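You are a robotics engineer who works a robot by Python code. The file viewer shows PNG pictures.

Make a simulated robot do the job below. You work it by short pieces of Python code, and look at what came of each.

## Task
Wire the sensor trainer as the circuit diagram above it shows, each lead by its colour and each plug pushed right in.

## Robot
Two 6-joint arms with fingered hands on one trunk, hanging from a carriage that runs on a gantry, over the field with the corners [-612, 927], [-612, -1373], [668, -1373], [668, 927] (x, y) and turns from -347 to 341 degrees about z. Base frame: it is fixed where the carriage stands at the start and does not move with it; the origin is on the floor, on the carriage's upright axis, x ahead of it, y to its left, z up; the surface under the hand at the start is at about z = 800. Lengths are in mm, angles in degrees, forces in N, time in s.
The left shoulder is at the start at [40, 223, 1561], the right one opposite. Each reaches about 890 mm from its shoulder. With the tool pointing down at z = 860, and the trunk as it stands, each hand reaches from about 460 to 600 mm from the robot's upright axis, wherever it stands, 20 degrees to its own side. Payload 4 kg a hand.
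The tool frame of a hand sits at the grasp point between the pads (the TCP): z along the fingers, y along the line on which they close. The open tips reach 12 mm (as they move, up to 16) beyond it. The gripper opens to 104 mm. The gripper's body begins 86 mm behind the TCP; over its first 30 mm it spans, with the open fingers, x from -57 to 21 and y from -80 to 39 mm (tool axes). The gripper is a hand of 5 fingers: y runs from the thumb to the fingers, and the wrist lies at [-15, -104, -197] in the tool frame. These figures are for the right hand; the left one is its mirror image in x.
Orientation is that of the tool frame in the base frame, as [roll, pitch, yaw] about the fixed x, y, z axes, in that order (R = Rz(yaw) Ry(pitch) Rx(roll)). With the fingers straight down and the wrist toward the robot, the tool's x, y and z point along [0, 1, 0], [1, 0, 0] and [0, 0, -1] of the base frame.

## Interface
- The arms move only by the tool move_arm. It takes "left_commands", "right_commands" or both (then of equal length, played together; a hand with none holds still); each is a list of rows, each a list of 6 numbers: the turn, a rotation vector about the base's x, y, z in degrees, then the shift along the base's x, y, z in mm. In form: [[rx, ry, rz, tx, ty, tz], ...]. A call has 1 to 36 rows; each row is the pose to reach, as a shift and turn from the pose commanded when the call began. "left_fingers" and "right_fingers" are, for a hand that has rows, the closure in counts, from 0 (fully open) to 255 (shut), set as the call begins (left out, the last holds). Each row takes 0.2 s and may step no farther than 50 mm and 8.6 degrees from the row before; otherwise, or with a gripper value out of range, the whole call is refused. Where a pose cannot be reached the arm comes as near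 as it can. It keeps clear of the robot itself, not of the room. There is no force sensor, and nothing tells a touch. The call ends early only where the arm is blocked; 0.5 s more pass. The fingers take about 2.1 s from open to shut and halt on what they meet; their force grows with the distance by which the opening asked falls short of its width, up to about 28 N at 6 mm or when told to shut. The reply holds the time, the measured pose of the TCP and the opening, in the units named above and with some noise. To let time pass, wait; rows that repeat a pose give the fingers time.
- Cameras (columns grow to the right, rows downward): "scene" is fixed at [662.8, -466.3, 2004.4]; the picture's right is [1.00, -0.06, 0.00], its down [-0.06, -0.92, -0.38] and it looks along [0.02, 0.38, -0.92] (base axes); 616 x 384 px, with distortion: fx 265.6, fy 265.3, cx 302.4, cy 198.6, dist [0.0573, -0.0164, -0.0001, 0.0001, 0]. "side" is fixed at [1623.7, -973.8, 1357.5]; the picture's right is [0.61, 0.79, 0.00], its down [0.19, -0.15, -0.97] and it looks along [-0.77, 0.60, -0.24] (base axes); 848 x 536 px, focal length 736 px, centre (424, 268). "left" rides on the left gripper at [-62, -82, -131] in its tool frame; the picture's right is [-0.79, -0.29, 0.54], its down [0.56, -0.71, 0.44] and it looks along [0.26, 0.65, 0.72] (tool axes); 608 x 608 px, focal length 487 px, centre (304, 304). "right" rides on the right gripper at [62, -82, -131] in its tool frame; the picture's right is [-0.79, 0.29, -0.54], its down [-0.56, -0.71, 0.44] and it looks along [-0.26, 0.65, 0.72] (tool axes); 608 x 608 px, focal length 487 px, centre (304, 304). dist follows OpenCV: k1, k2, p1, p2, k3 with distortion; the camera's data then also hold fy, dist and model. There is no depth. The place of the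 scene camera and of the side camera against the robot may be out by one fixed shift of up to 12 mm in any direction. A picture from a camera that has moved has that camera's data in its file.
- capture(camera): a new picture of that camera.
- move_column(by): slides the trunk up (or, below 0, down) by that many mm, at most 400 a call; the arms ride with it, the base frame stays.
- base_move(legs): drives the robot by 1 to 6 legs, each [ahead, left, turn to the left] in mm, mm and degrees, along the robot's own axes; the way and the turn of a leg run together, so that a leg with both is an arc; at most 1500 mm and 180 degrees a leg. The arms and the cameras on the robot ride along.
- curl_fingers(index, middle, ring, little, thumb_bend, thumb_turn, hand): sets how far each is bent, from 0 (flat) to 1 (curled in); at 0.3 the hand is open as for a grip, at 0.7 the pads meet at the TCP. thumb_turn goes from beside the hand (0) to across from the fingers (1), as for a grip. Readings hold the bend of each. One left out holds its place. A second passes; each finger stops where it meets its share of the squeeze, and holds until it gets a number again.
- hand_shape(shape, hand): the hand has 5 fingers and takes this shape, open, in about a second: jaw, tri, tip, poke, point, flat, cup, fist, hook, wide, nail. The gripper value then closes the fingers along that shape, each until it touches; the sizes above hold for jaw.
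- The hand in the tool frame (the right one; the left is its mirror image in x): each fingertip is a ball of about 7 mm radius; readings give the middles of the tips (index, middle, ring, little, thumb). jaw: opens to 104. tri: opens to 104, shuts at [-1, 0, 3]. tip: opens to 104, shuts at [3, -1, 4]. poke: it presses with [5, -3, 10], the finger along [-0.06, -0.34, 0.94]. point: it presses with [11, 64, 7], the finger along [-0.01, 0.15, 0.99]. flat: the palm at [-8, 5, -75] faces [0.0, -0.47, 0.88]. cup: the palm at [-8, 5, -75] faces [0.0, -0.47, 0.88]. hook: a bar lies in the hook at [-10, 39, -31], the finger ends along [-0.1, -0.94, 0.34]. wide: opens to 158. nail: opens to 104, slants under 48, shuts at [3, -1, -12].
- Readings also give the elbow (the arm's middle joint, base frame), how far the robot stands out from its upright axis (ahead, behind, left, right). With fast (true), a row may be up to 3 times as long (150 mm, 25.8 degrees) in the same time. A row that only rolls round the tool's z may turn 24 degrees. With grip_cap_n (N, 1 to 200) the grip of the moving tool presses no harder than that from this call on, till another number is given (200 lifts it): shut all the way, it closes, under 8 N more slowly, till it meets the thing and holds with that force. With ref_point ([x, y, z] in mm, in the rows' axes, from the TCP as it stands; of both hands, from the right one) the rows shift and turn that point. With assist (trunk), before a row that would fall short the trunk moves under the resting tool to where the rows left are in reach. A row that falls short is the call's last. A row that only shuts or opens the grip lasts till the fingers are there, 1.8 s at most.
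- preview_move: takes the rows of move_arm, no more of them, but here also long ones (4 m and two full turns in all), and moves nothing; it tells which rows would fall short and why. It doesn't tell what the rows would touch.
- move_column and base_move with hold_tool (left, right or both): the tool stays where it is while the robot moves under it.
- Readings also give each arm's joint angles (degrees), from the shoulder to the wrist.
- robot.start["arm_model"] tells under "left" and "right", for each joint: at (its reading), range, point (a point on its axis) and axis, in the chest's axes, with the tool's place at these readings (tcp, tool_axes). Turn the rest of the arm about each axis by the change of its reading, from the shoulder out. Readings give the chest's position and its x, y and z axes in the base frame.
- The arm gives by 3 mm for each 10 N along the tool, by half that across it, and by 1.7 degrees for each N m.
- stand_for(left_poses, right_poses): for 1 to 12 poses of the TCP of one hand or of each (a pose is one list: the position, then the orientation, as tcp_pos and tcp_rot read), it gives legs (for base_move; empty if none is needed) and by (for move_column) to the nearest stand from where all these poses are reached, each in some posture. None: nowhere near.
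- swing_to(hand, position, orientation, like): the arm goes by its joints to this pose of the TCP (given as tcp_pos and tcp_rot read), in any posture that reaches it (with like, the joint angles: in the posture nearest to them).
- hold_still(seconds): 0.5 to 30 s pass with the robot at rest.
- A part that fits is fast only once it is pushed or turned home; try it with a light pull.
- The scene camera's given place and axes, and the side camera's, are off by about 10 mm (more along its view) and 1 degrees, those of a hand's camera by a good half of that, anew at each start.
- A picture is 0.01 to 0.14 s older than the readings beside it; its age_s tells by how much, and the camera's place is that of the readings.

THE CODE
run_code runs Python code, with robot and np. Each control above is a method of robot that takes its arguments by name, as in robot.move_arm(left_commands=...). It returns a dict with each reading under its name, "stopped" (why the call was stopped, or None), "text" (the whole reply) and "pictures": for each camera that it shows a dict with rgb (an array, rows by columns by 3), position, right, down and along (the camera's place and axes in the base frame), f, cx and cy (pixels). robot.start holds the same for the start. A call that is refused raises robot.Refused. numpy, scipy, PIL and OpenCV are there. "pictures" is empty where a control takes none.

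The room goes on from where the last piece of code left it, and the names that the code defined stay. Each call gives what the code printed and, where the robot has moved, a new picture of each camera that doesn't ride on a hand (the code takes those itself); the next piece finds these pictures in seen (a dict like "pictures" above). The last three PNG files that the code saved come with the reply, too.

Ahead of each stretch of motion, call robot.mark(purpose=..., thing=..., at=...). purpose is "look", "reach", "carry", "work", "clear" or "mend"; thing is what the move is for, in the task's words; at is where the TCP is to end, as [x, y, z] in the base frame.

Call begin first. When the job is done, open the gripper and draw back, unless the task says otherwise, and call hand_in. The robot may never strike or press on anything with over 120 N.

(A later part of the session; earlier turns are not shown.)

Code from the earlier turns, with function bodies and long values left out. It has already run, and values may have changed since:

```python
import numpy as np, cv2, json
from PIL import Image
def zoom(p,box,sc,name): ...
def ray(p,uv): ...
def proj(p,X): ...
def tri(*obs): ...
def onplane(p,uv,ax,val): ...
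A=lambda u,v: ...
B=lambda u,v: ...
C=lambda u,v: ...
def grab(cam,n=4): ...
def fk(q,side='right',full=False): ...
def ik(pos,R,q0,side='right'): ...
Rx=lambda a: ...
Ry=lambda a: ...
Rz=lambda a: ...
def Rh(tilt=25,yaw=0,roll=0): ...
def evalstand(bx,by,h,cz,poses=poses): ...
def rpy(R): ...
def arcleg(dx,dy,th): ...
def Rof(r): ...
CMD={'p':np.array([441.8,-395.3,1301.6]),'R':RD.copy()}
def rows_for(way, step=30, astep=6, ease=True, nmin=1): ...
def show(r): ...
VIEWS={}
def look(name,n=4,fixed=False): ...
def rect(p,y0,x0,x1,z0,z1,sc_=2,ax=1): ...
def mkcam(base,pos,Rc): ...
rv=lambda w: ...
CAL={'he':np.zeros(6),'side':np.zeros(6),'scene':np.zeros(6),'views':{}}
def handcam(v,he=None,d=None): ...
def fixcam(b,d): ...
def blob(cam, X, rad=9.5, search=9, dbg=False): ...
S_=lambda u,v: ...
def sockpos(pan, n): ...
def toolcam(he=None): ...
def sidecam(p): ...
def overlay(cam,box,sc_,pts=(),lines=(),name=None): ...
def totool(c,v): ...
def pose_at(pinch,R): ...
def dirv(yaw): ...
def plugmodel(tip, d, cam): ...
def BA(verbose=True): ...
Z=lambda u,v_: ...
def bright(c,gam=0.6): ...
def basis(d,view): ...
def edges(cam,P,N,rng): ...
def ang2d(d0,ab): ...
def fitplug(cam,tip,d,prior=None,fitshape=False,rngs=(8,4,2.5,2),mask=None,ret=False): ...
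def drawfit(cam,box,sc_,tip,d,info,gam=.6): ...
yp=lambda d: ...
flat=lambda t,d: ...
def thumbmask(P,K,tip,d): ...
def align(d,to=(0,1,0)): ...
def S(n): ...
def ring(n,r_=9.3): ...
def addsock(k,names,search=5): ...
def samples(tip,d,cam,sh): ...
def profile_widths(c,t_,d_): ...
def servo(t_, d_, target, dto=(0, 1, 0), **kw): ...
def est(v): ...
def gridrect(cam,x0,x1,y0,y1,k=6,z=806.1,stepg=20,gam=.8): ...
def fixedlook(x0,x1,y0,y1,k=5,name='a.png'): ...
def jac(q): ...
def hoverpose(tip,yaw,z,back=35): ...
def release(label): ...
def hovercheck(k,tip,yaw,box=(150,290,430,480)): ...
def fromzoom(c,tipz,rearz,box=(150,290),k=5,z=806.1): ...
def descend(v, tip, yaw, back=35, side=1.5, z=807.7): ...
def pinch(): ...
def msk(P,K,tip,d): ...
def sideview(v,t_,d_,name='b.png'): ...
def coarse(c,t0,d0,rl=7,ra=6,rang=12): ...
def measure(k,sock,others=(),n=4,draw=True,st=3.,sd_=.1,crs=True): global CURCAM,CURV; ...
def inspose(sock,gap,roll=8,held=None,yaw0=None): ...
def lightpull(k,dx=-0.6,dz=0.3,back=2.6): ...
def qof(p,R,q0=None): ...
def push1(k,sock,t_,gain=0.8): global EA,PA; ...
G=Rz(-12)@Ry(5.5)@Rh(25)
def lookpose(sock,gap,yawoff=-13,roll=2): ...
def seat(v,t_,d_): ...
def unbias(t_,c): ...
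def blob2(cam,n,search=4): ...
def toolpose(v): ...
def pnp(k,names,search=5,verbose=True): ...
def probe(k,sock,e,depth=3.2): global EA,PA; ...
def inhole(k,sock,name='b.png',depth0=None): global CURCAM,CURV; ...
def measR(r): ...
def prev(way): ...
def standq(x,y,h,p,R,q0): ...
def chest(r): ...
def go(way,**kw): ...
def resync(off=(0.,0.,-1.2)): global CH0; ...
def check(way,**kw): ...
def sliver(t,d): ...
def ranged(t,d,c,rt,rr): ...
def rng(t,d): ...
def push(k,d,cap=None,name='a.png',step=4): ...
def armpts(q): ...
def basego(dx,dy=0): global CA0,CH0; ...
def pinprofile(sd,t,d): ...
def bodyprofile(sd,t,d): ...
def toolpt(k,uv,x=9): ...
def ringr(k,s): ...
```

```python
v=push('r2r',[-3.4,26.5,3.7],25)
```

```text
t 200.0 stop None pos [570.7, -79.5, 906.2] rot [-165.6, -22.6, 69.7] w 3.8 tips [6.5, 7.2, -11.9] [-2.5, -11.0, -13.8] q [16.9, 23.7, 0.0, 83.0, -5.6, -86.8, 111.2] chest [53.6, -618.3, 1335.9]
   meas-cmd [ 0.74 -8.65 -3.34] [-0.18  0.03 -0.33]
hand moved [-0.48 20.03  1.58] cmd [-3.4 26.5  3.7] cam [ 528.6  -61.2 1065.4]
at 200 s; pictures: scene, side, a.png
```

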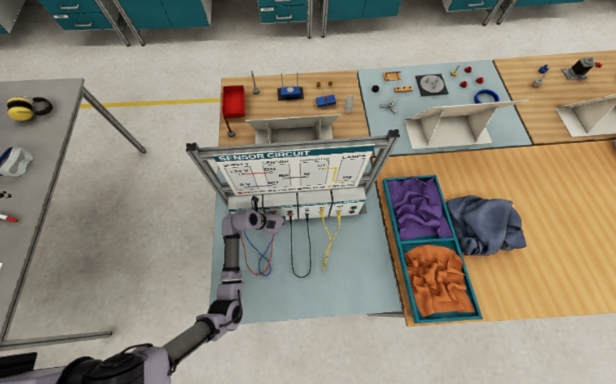

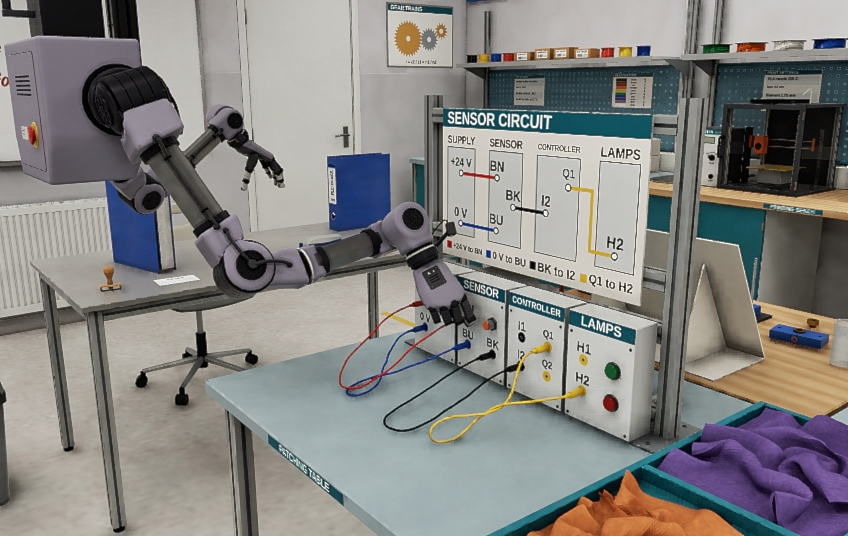

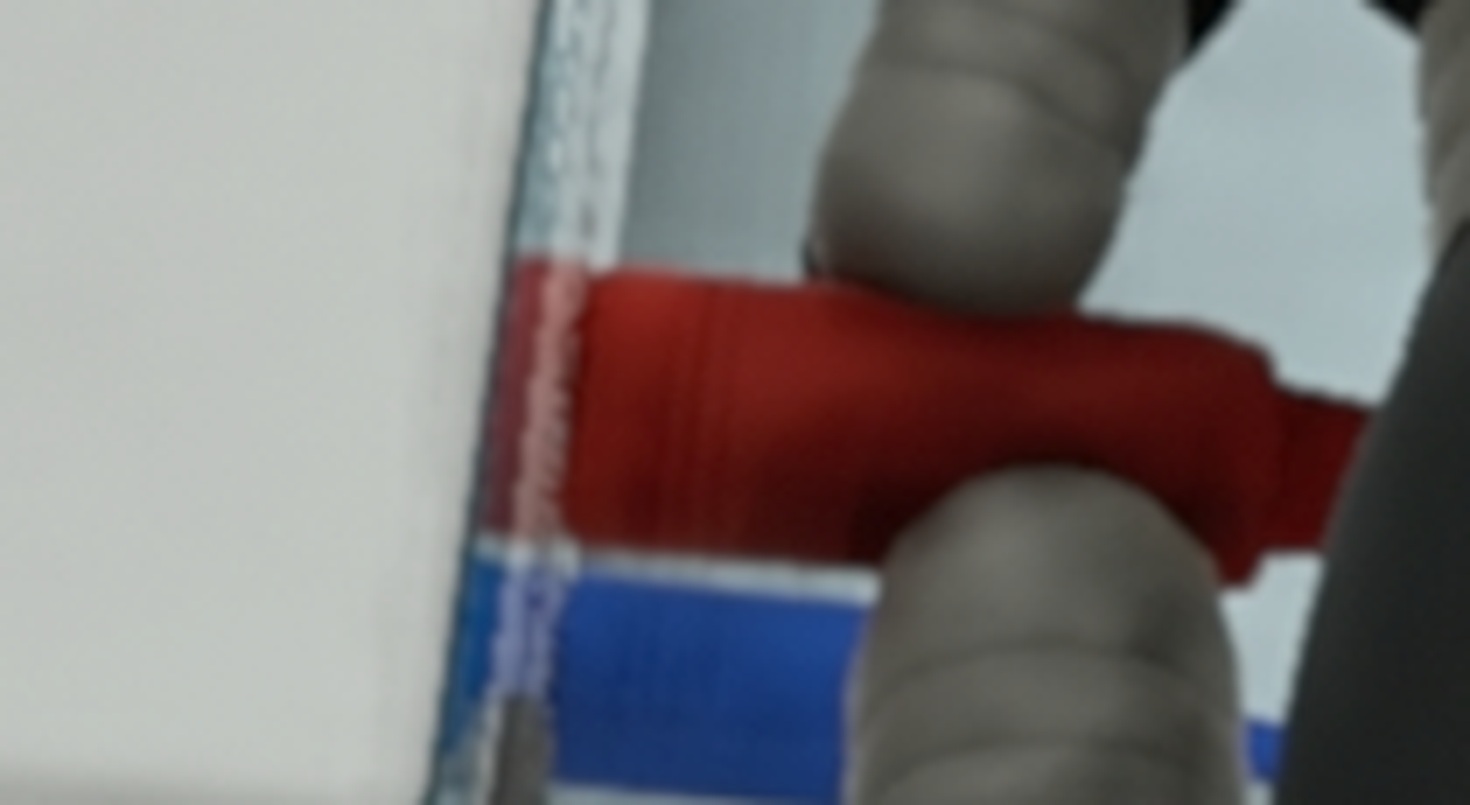

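```python
v=lightpull('r2t',dx=-0.3,dz=1.0,back=3.6)
Image.fromarray(bright(v,.8)['rgb']).resize((1216,1216),Image.LANCZOS).save('b.png')
```

```text
t 201.0 stop None pos [570.8, -79.1, 906.1] rot [-165.4, -23.0, 69.9] w 3.0 tips [6.5, 7.2, -11.9] [-0.7, -12.5, -13.2] q [15.6, 24.3, 0.0, 84.4, -4.8, -86.5, 111.6] chest [53.2, -616.6, 1335.0]
   meas-cmd [-2.26  2.78 -0.74] [ 0.26  0.07 -0.05]
hand moved [-0.68 18.92  1.49] cmd [-0.3  15.48  1.  ]
at 201 s; pictures: scene, side, a.png, b.png
```

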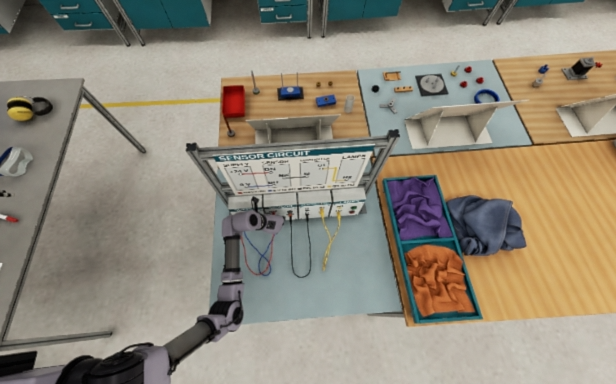

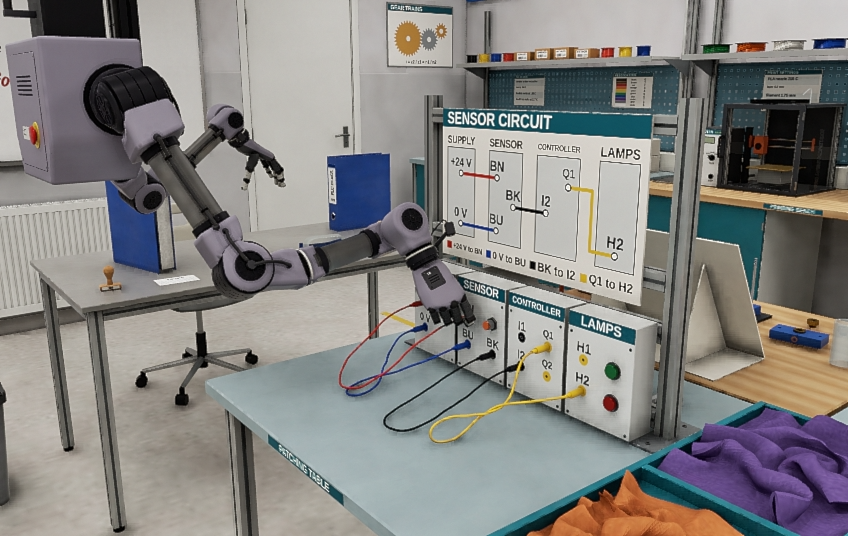

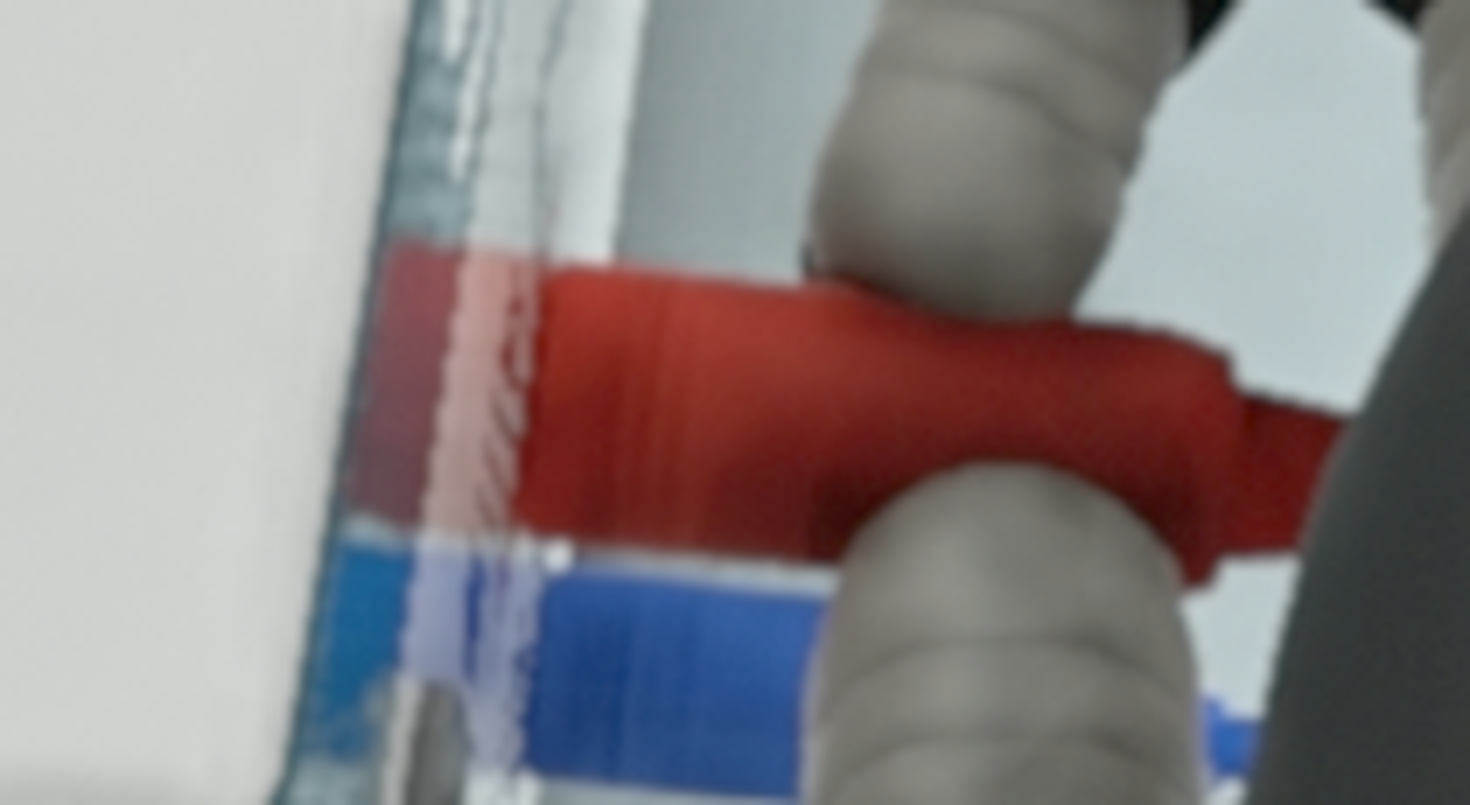

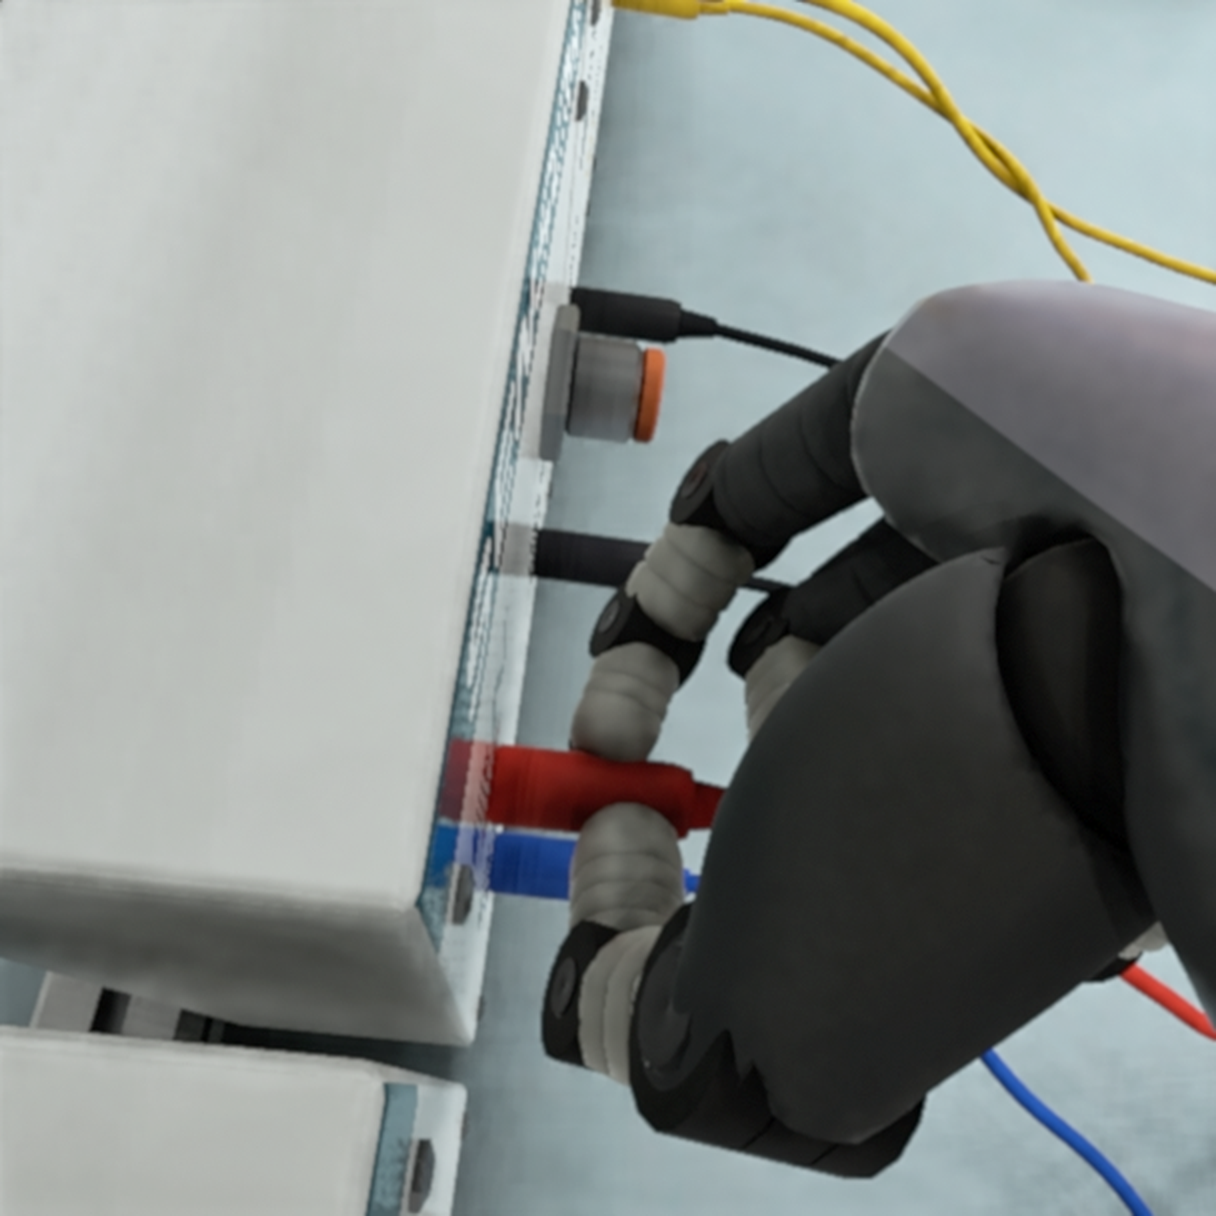

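```python
pf=pose_at([540,-270,1000],Rx(6)@Ry(4)@Rz(0)@G)
robot.mark(purpose='clear',thing='red lead, plug in BN',at=[float(x) for x in pf[0]])
go([(CMD['p']+[0,1.0,0],CMD['R'])],fingers=196,nmin=2)
p0=CMD['p'].copy();R0=CMD['R'].copy()
go([(p0+[0,-12,14],R0),(p0+[-2,-38,36],R0)],step=22,ease=False)
vf=look('fin1',3)
way=[pose_at([555,-190,985],Rx(3)@Ry(6)@Rz(-2)@G),pf]
check(way,step=26)
if robot.preview_move(right_commands=rows_for(way,26,6,True,1))['text'].startswith('every row'):
    go(way,step=26,fingers=0,grip_cap_n=200)
sd=grab('side',8);zoom(sd,(300,270,660,460),4.4,'a.png')
Image.fromarray(bright(vf,.8)['rgb']).resize((1216,1216),Image.LANCZOS).save('b.png')
zoom(sd,(430,95,660,315),5,'c.png')
```

```text
t 202.5 stop None pos [572.4, -81.7, 904.9] rot [-165.5, -23.1, 70.0] w 25.6 tips [7.6, 18.1, -12.1] [1.3, -20.7, -12.9] q [15.4, 24.4, 0.0, 84.3, -4.8, -86.4, 111.7] chest [53.3, -618.5, 1335.7]
   meas-cmd [-0.66 -0.82 -1.94] [ 0.32 -0.06  0.01]
t 204.2 stop None pos [568.9, -119.6, 942.2] rot [-165.5, -23.1, 70.0] w 25.5 tips [7.6, 18.1, -12.1] [0.8, -19.8, -13.0] q [8.7, 30.0, 0.0, 98.3, 0.8, -94.5, 114.6] chest [53.4, -618.5, 1335.7]
   meas-cmd [-2.16 -0.72 -0.64] [ 0.32 -0.06  0.01]
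[[ 568.  -131.   948.     7.    31.     0.   102.     1.   -96.   116.     0. ]
 [ 564.  -148.   955.     3.    33.     0.   107.     2.   -97.   118.     0. ]
 [ 559.  -168.   964.    -2.    36.     0.   113.     4.   -98.   122.     0. ]
 [ 553.  -190.   973.    -8.    40.     0.   119.     6.   -99.   127.     0. ]
 [ 549.  -214.   977.   -15.    46.     0.   125.     9.   -97.   135.     0. ]
 [ 545.  -236.   981.   -25.    55.     0.   130.    11.   -93.   146.     0. ]
 [ 541.  -254.   985.   -37.    68.     0.   134.    14.   -88.   161.     3.1]
 [ 539.  -267.   987.   -38.    67.     0.   136.    10.   -90.   162.     7.9]]
right hand would fall short: row 7, 8 (row 7: the arm can't take that pose from this posture; short by 8.0 mm and 0.0 degrees; the last pose is in reach with the trunk moved by 50.0 mm; with assist the robot looks for a place from which the rows are in reach)
at 204 s; pictures: scene, side, a.png, b.png, c.png
```

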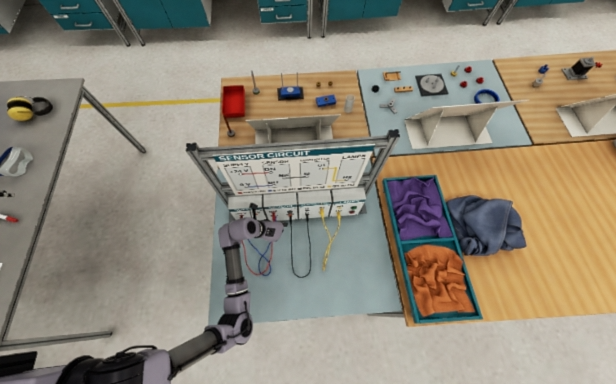

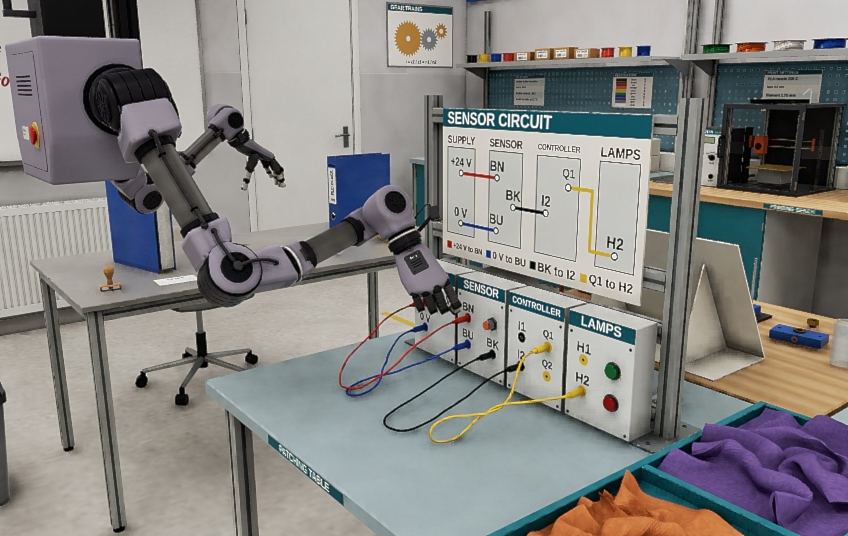

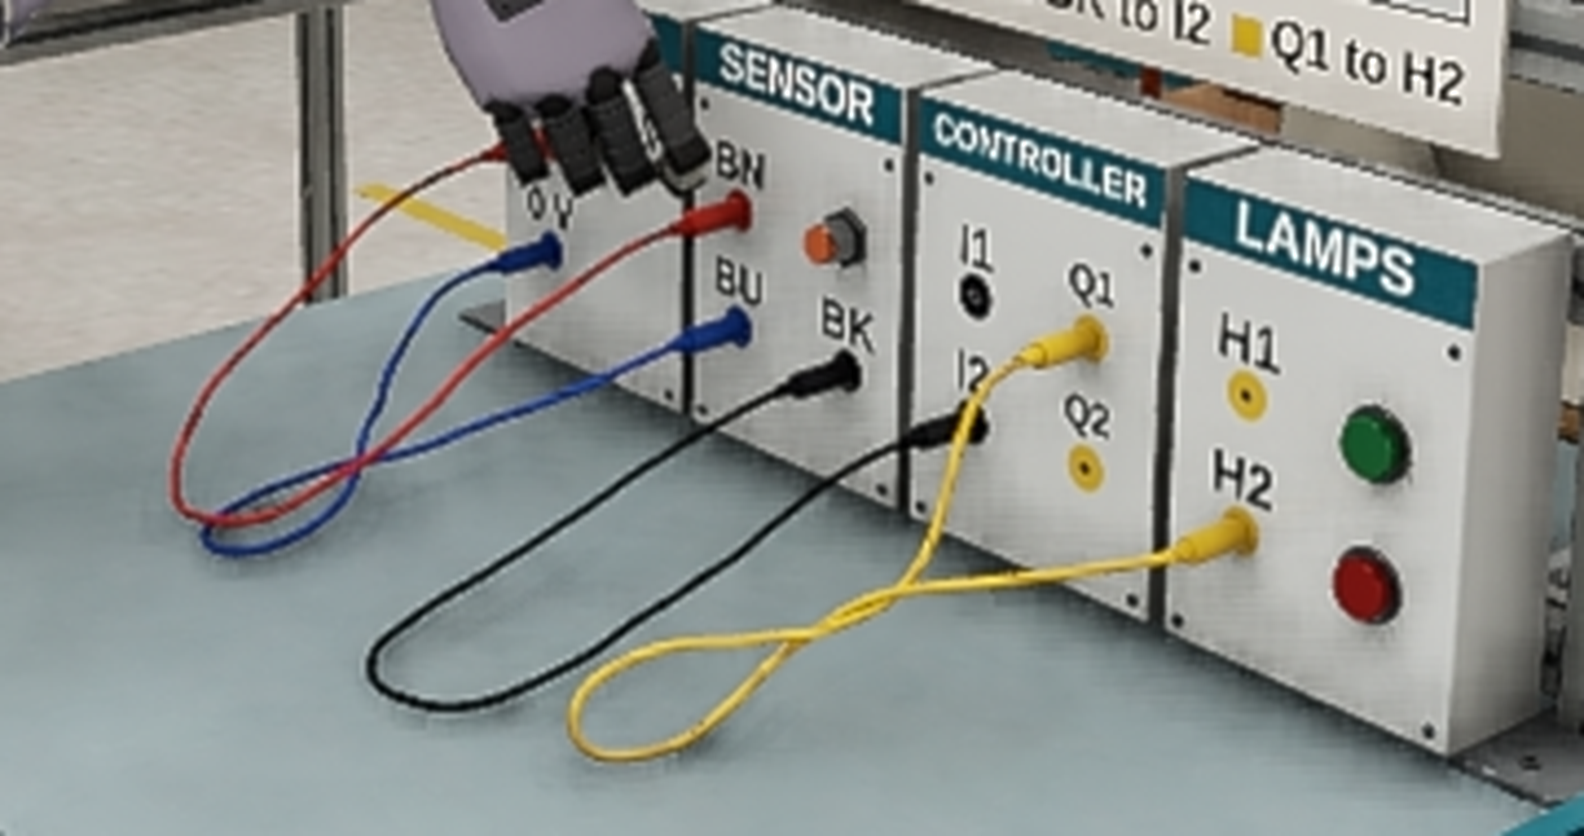

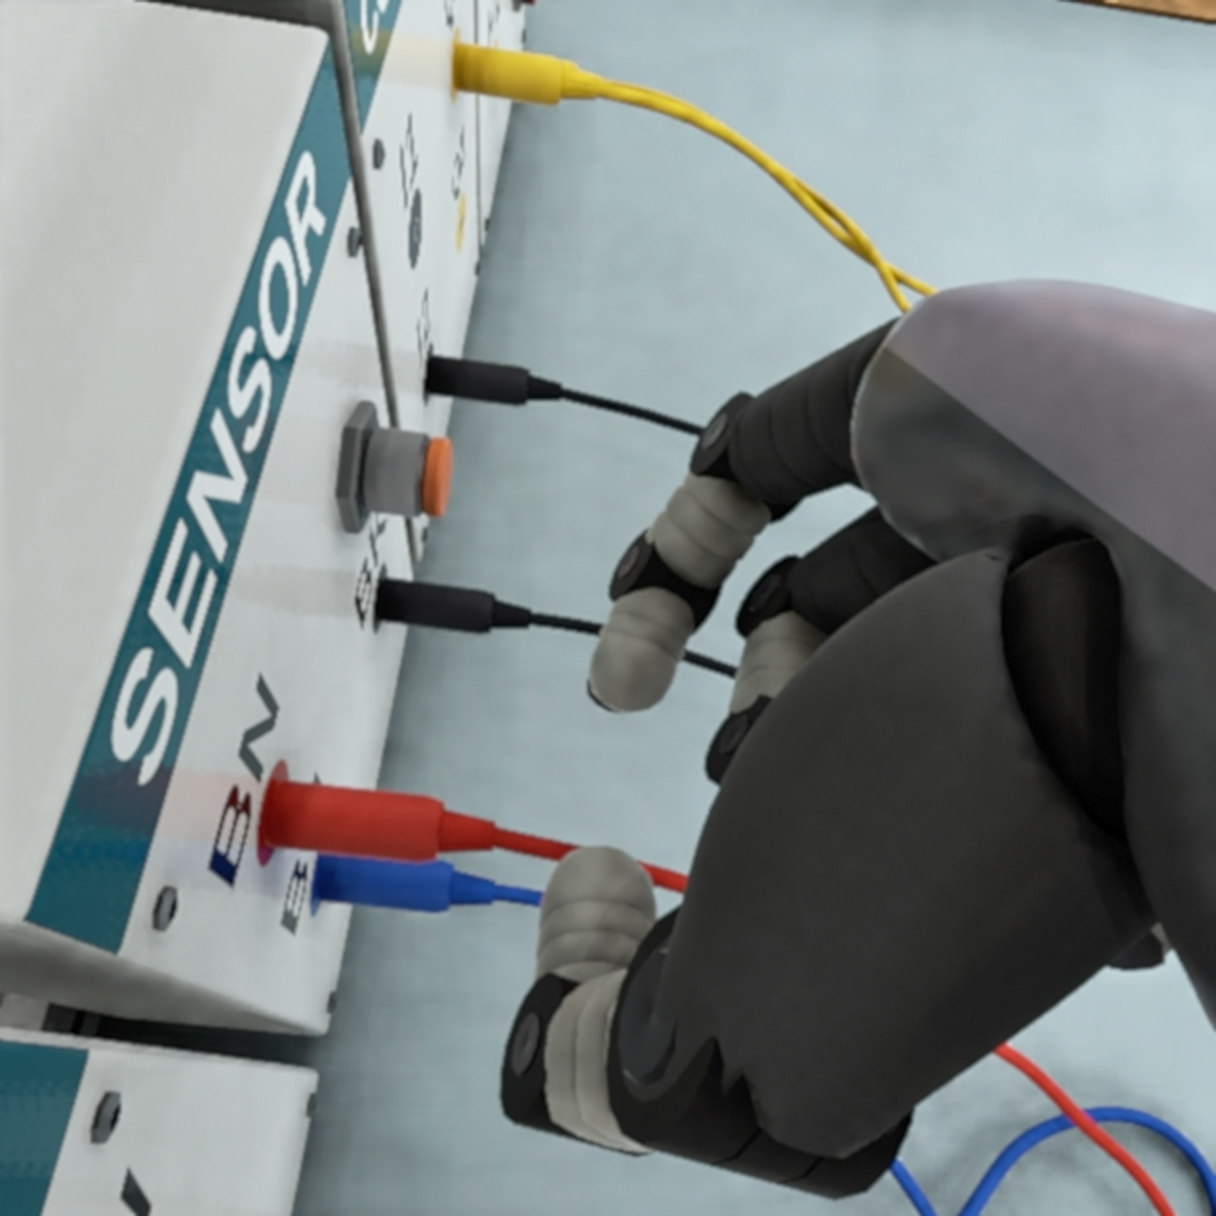

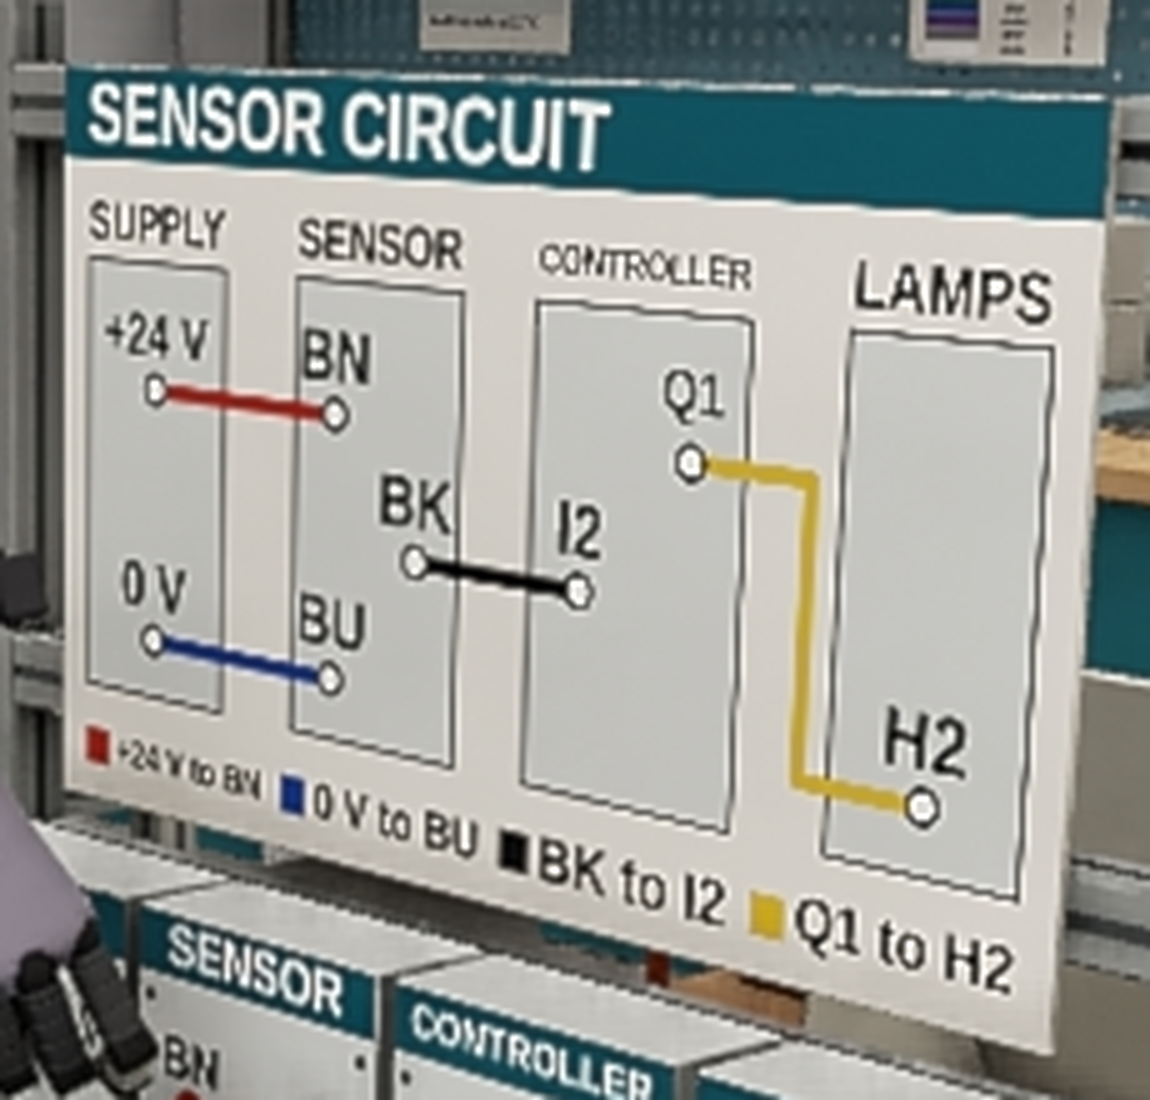

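```python
pf=pose_at([470,-275,1005],Rx(3)@Ry(4)@Rz(2)@G)
way=[pose_at([535,-185,985],Rx(2)@Ry(6)@Rz(-1)@G),pf]
check(way,step=26)
if robot.preview_move(right_commands=rows_for(way,26,6,True,1))['text'].startswith('every row'):
    robot.mark(purpose='clear',thing='hand clear of the wired trainer',at=[float(x) for x in pf[0]])
    go(way,step=26,fingers=0,grip_cap_n=200)
sd=grab('side',8);cs=sidecam(sd)
L=[]
for s in('24V','BN','0V','BU','BK','I2','Q1','H2'): L+=[(l,(0,255,0)) for l in plugmodel(S(s)+[0,14,0],np.array([0,1.,0]),cs)[:1]]
zoom(sd,(300,260,660,460),4.4,'a.png')
vu=VIEWS['y2u'];cu=handcam(vu)
overlay(bright(vu,.8),(0,450,200,570),7,[],[],'b.png')
overlay(bright(cu,.8),(0,450,200,570),7,[],[(l,(255,0,0)) for l in plugmodel(S('H2')+[0,14,0],np.array([0,1.,0]),cu)]+[(ring('H2'),(0,255,0))],'c.png')
```

```text
[[ 565. -129.  947.    7.   30.    0.  101.    1.  -96.  115.    0.]
 [ 557. -142.  954.    4.   31.    0.  106.    1.  -98.  116.    0.]
 [ 548. -159.  961.    1.   32.    0.  111.    1. -100.  118.    0.]
 [ 537. -177.  969.   -2.   32.    0.  117.    1. -101.  120.    0.]
 [ 524. -196.  975.   -6.   32.    0.  122.   -0. -103.  121.    0.]
 [ 510. -215.  979.   -9.   32.    0.  126.   -2. -104.  122.    0.]
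 [ 497. -233.  983.  -12.   30.    0.  130.   -5. -106.  121.    0.]
 [ 486. -250.  987.  -14.   28.    0.  134.   -8. -106.  120.    0.]
 [ 476. -263.  990.  -16.   26.    0.  137.  -10. -107.  118.    0.]
 [ 469. -273.  992.  -17.   23.    0.  138.  -13. -107.  117.    0.]]
every row is in reach
t 206.6 stop None pos [470.6, -273.2, 990.7] rot [-168.9, -26.9, 75.4] w 101.8 tips [11.5, 58.1, 3.2] [0.2, -60.9, 1.1] q [-18.4, 24.9, 0.0, 138.4, -11.8, -106.6, 118.1] chest [53.5, -618.4, 1335.7]
   meas-cmd [ 1.79 -0.29 -1.6 ] [ 0.03 -0.07  0.05]
at 207 s; pictures: scene, side, a.png, b.png, c.png
```

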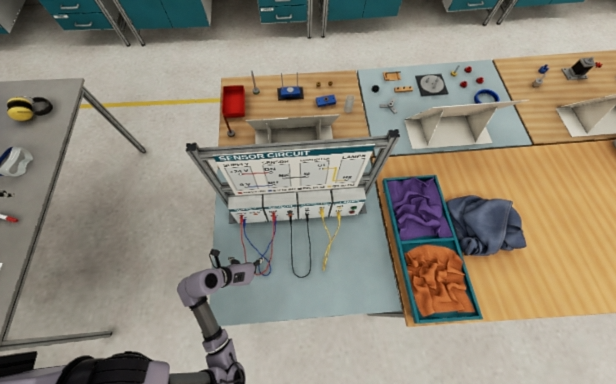

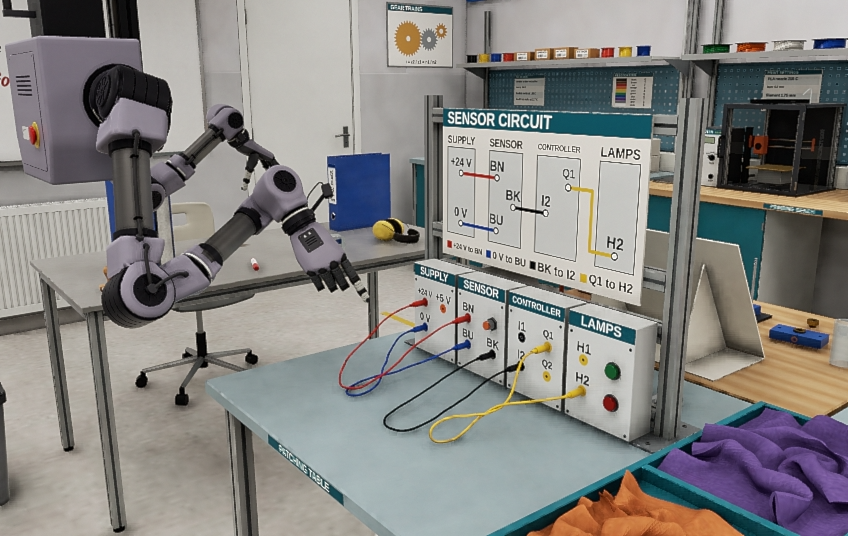

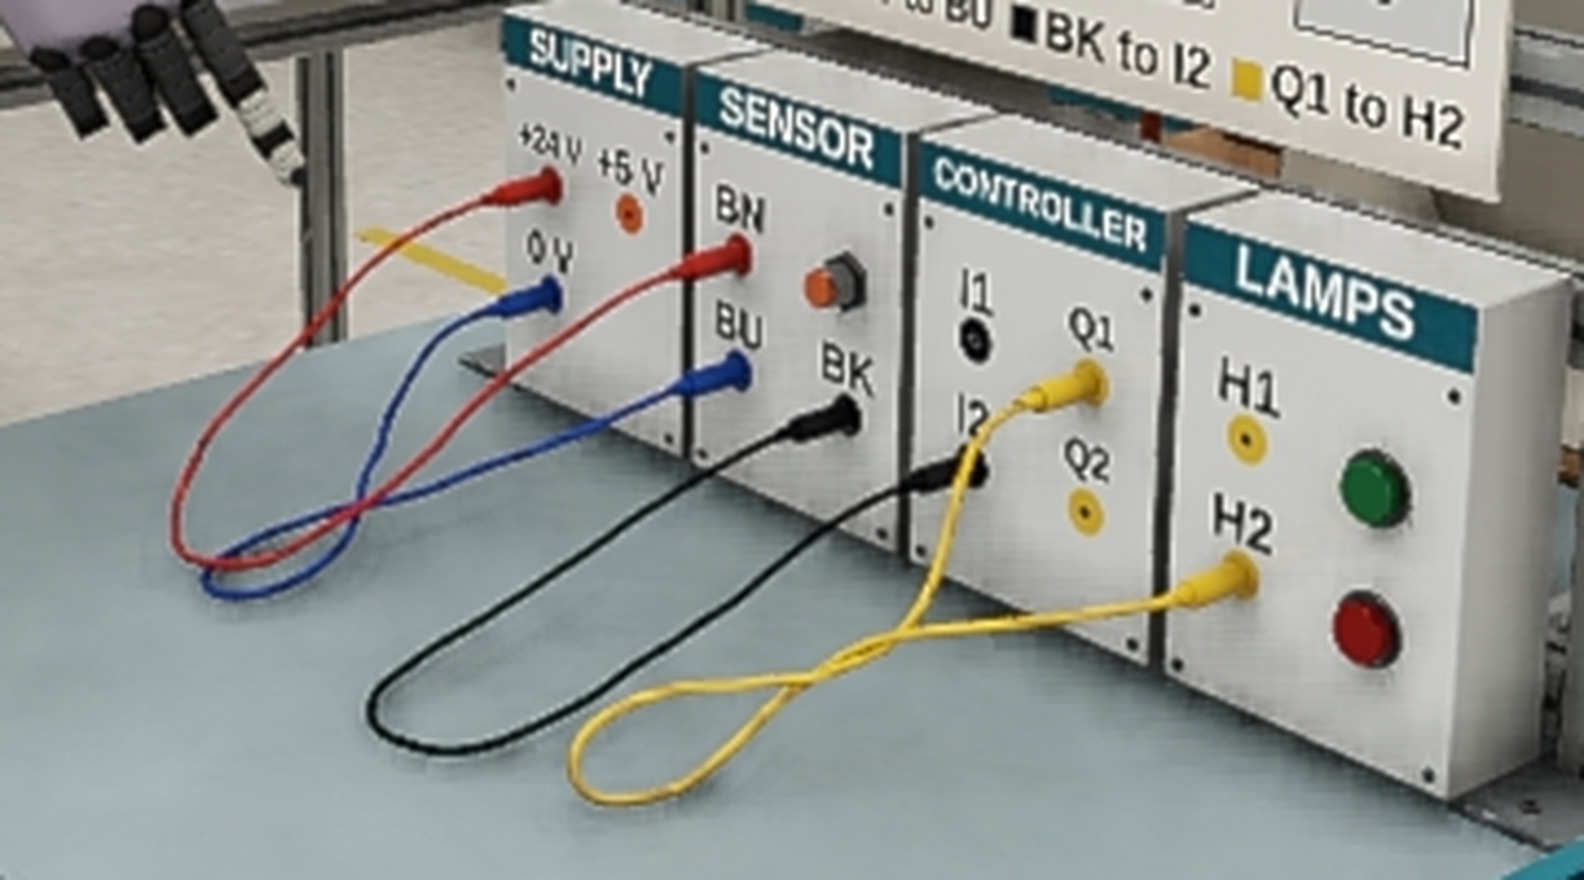

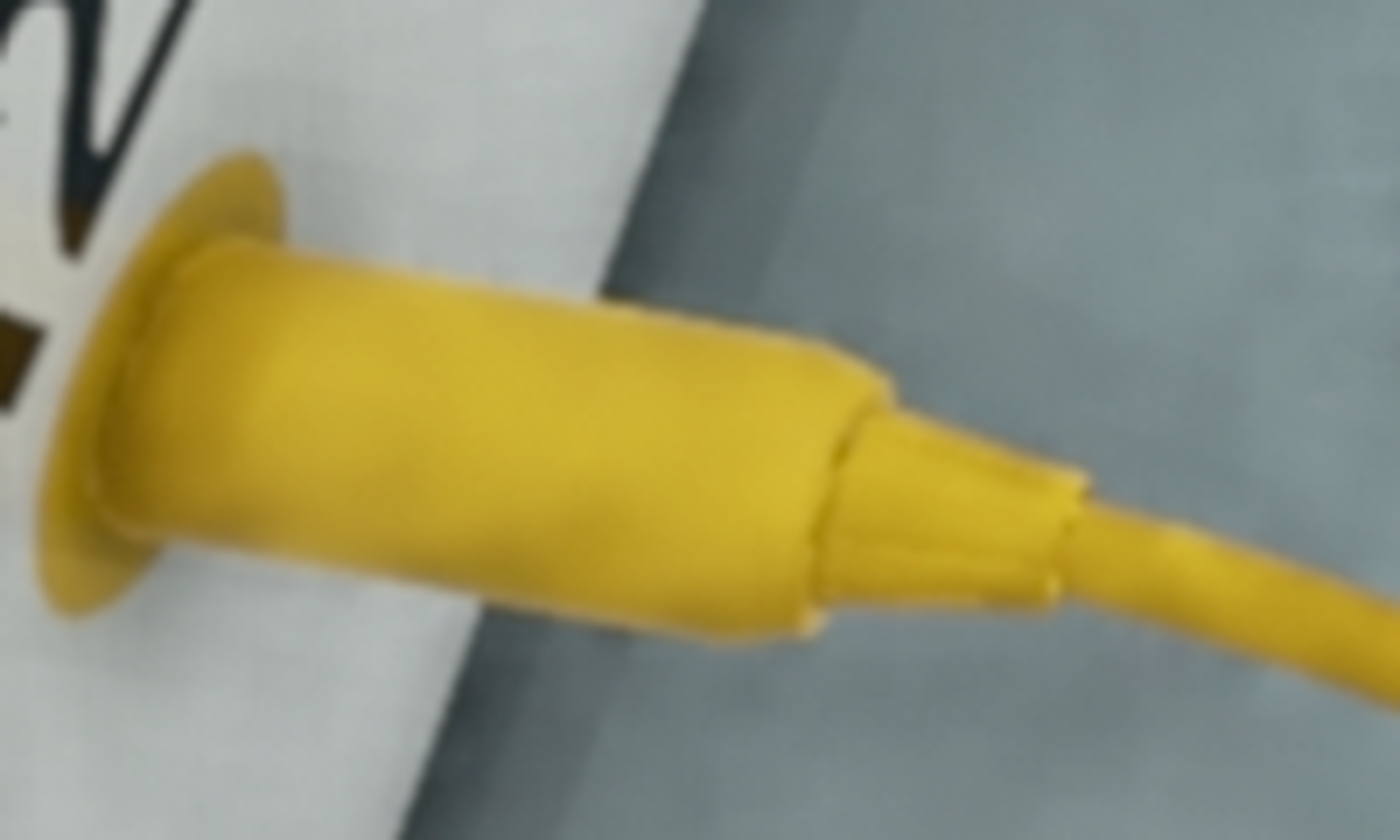

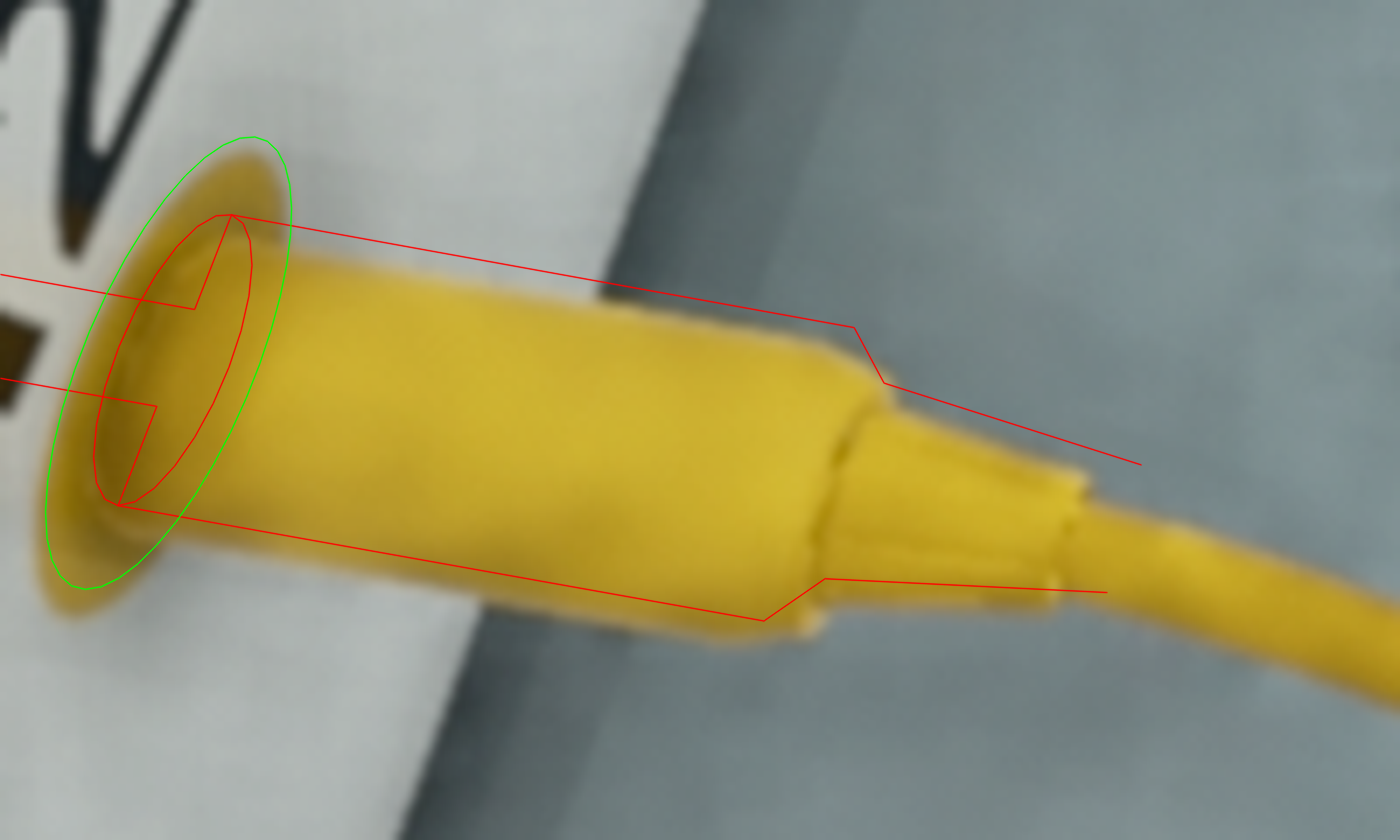

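Request:
hand_in()

```text
Handed in.
```

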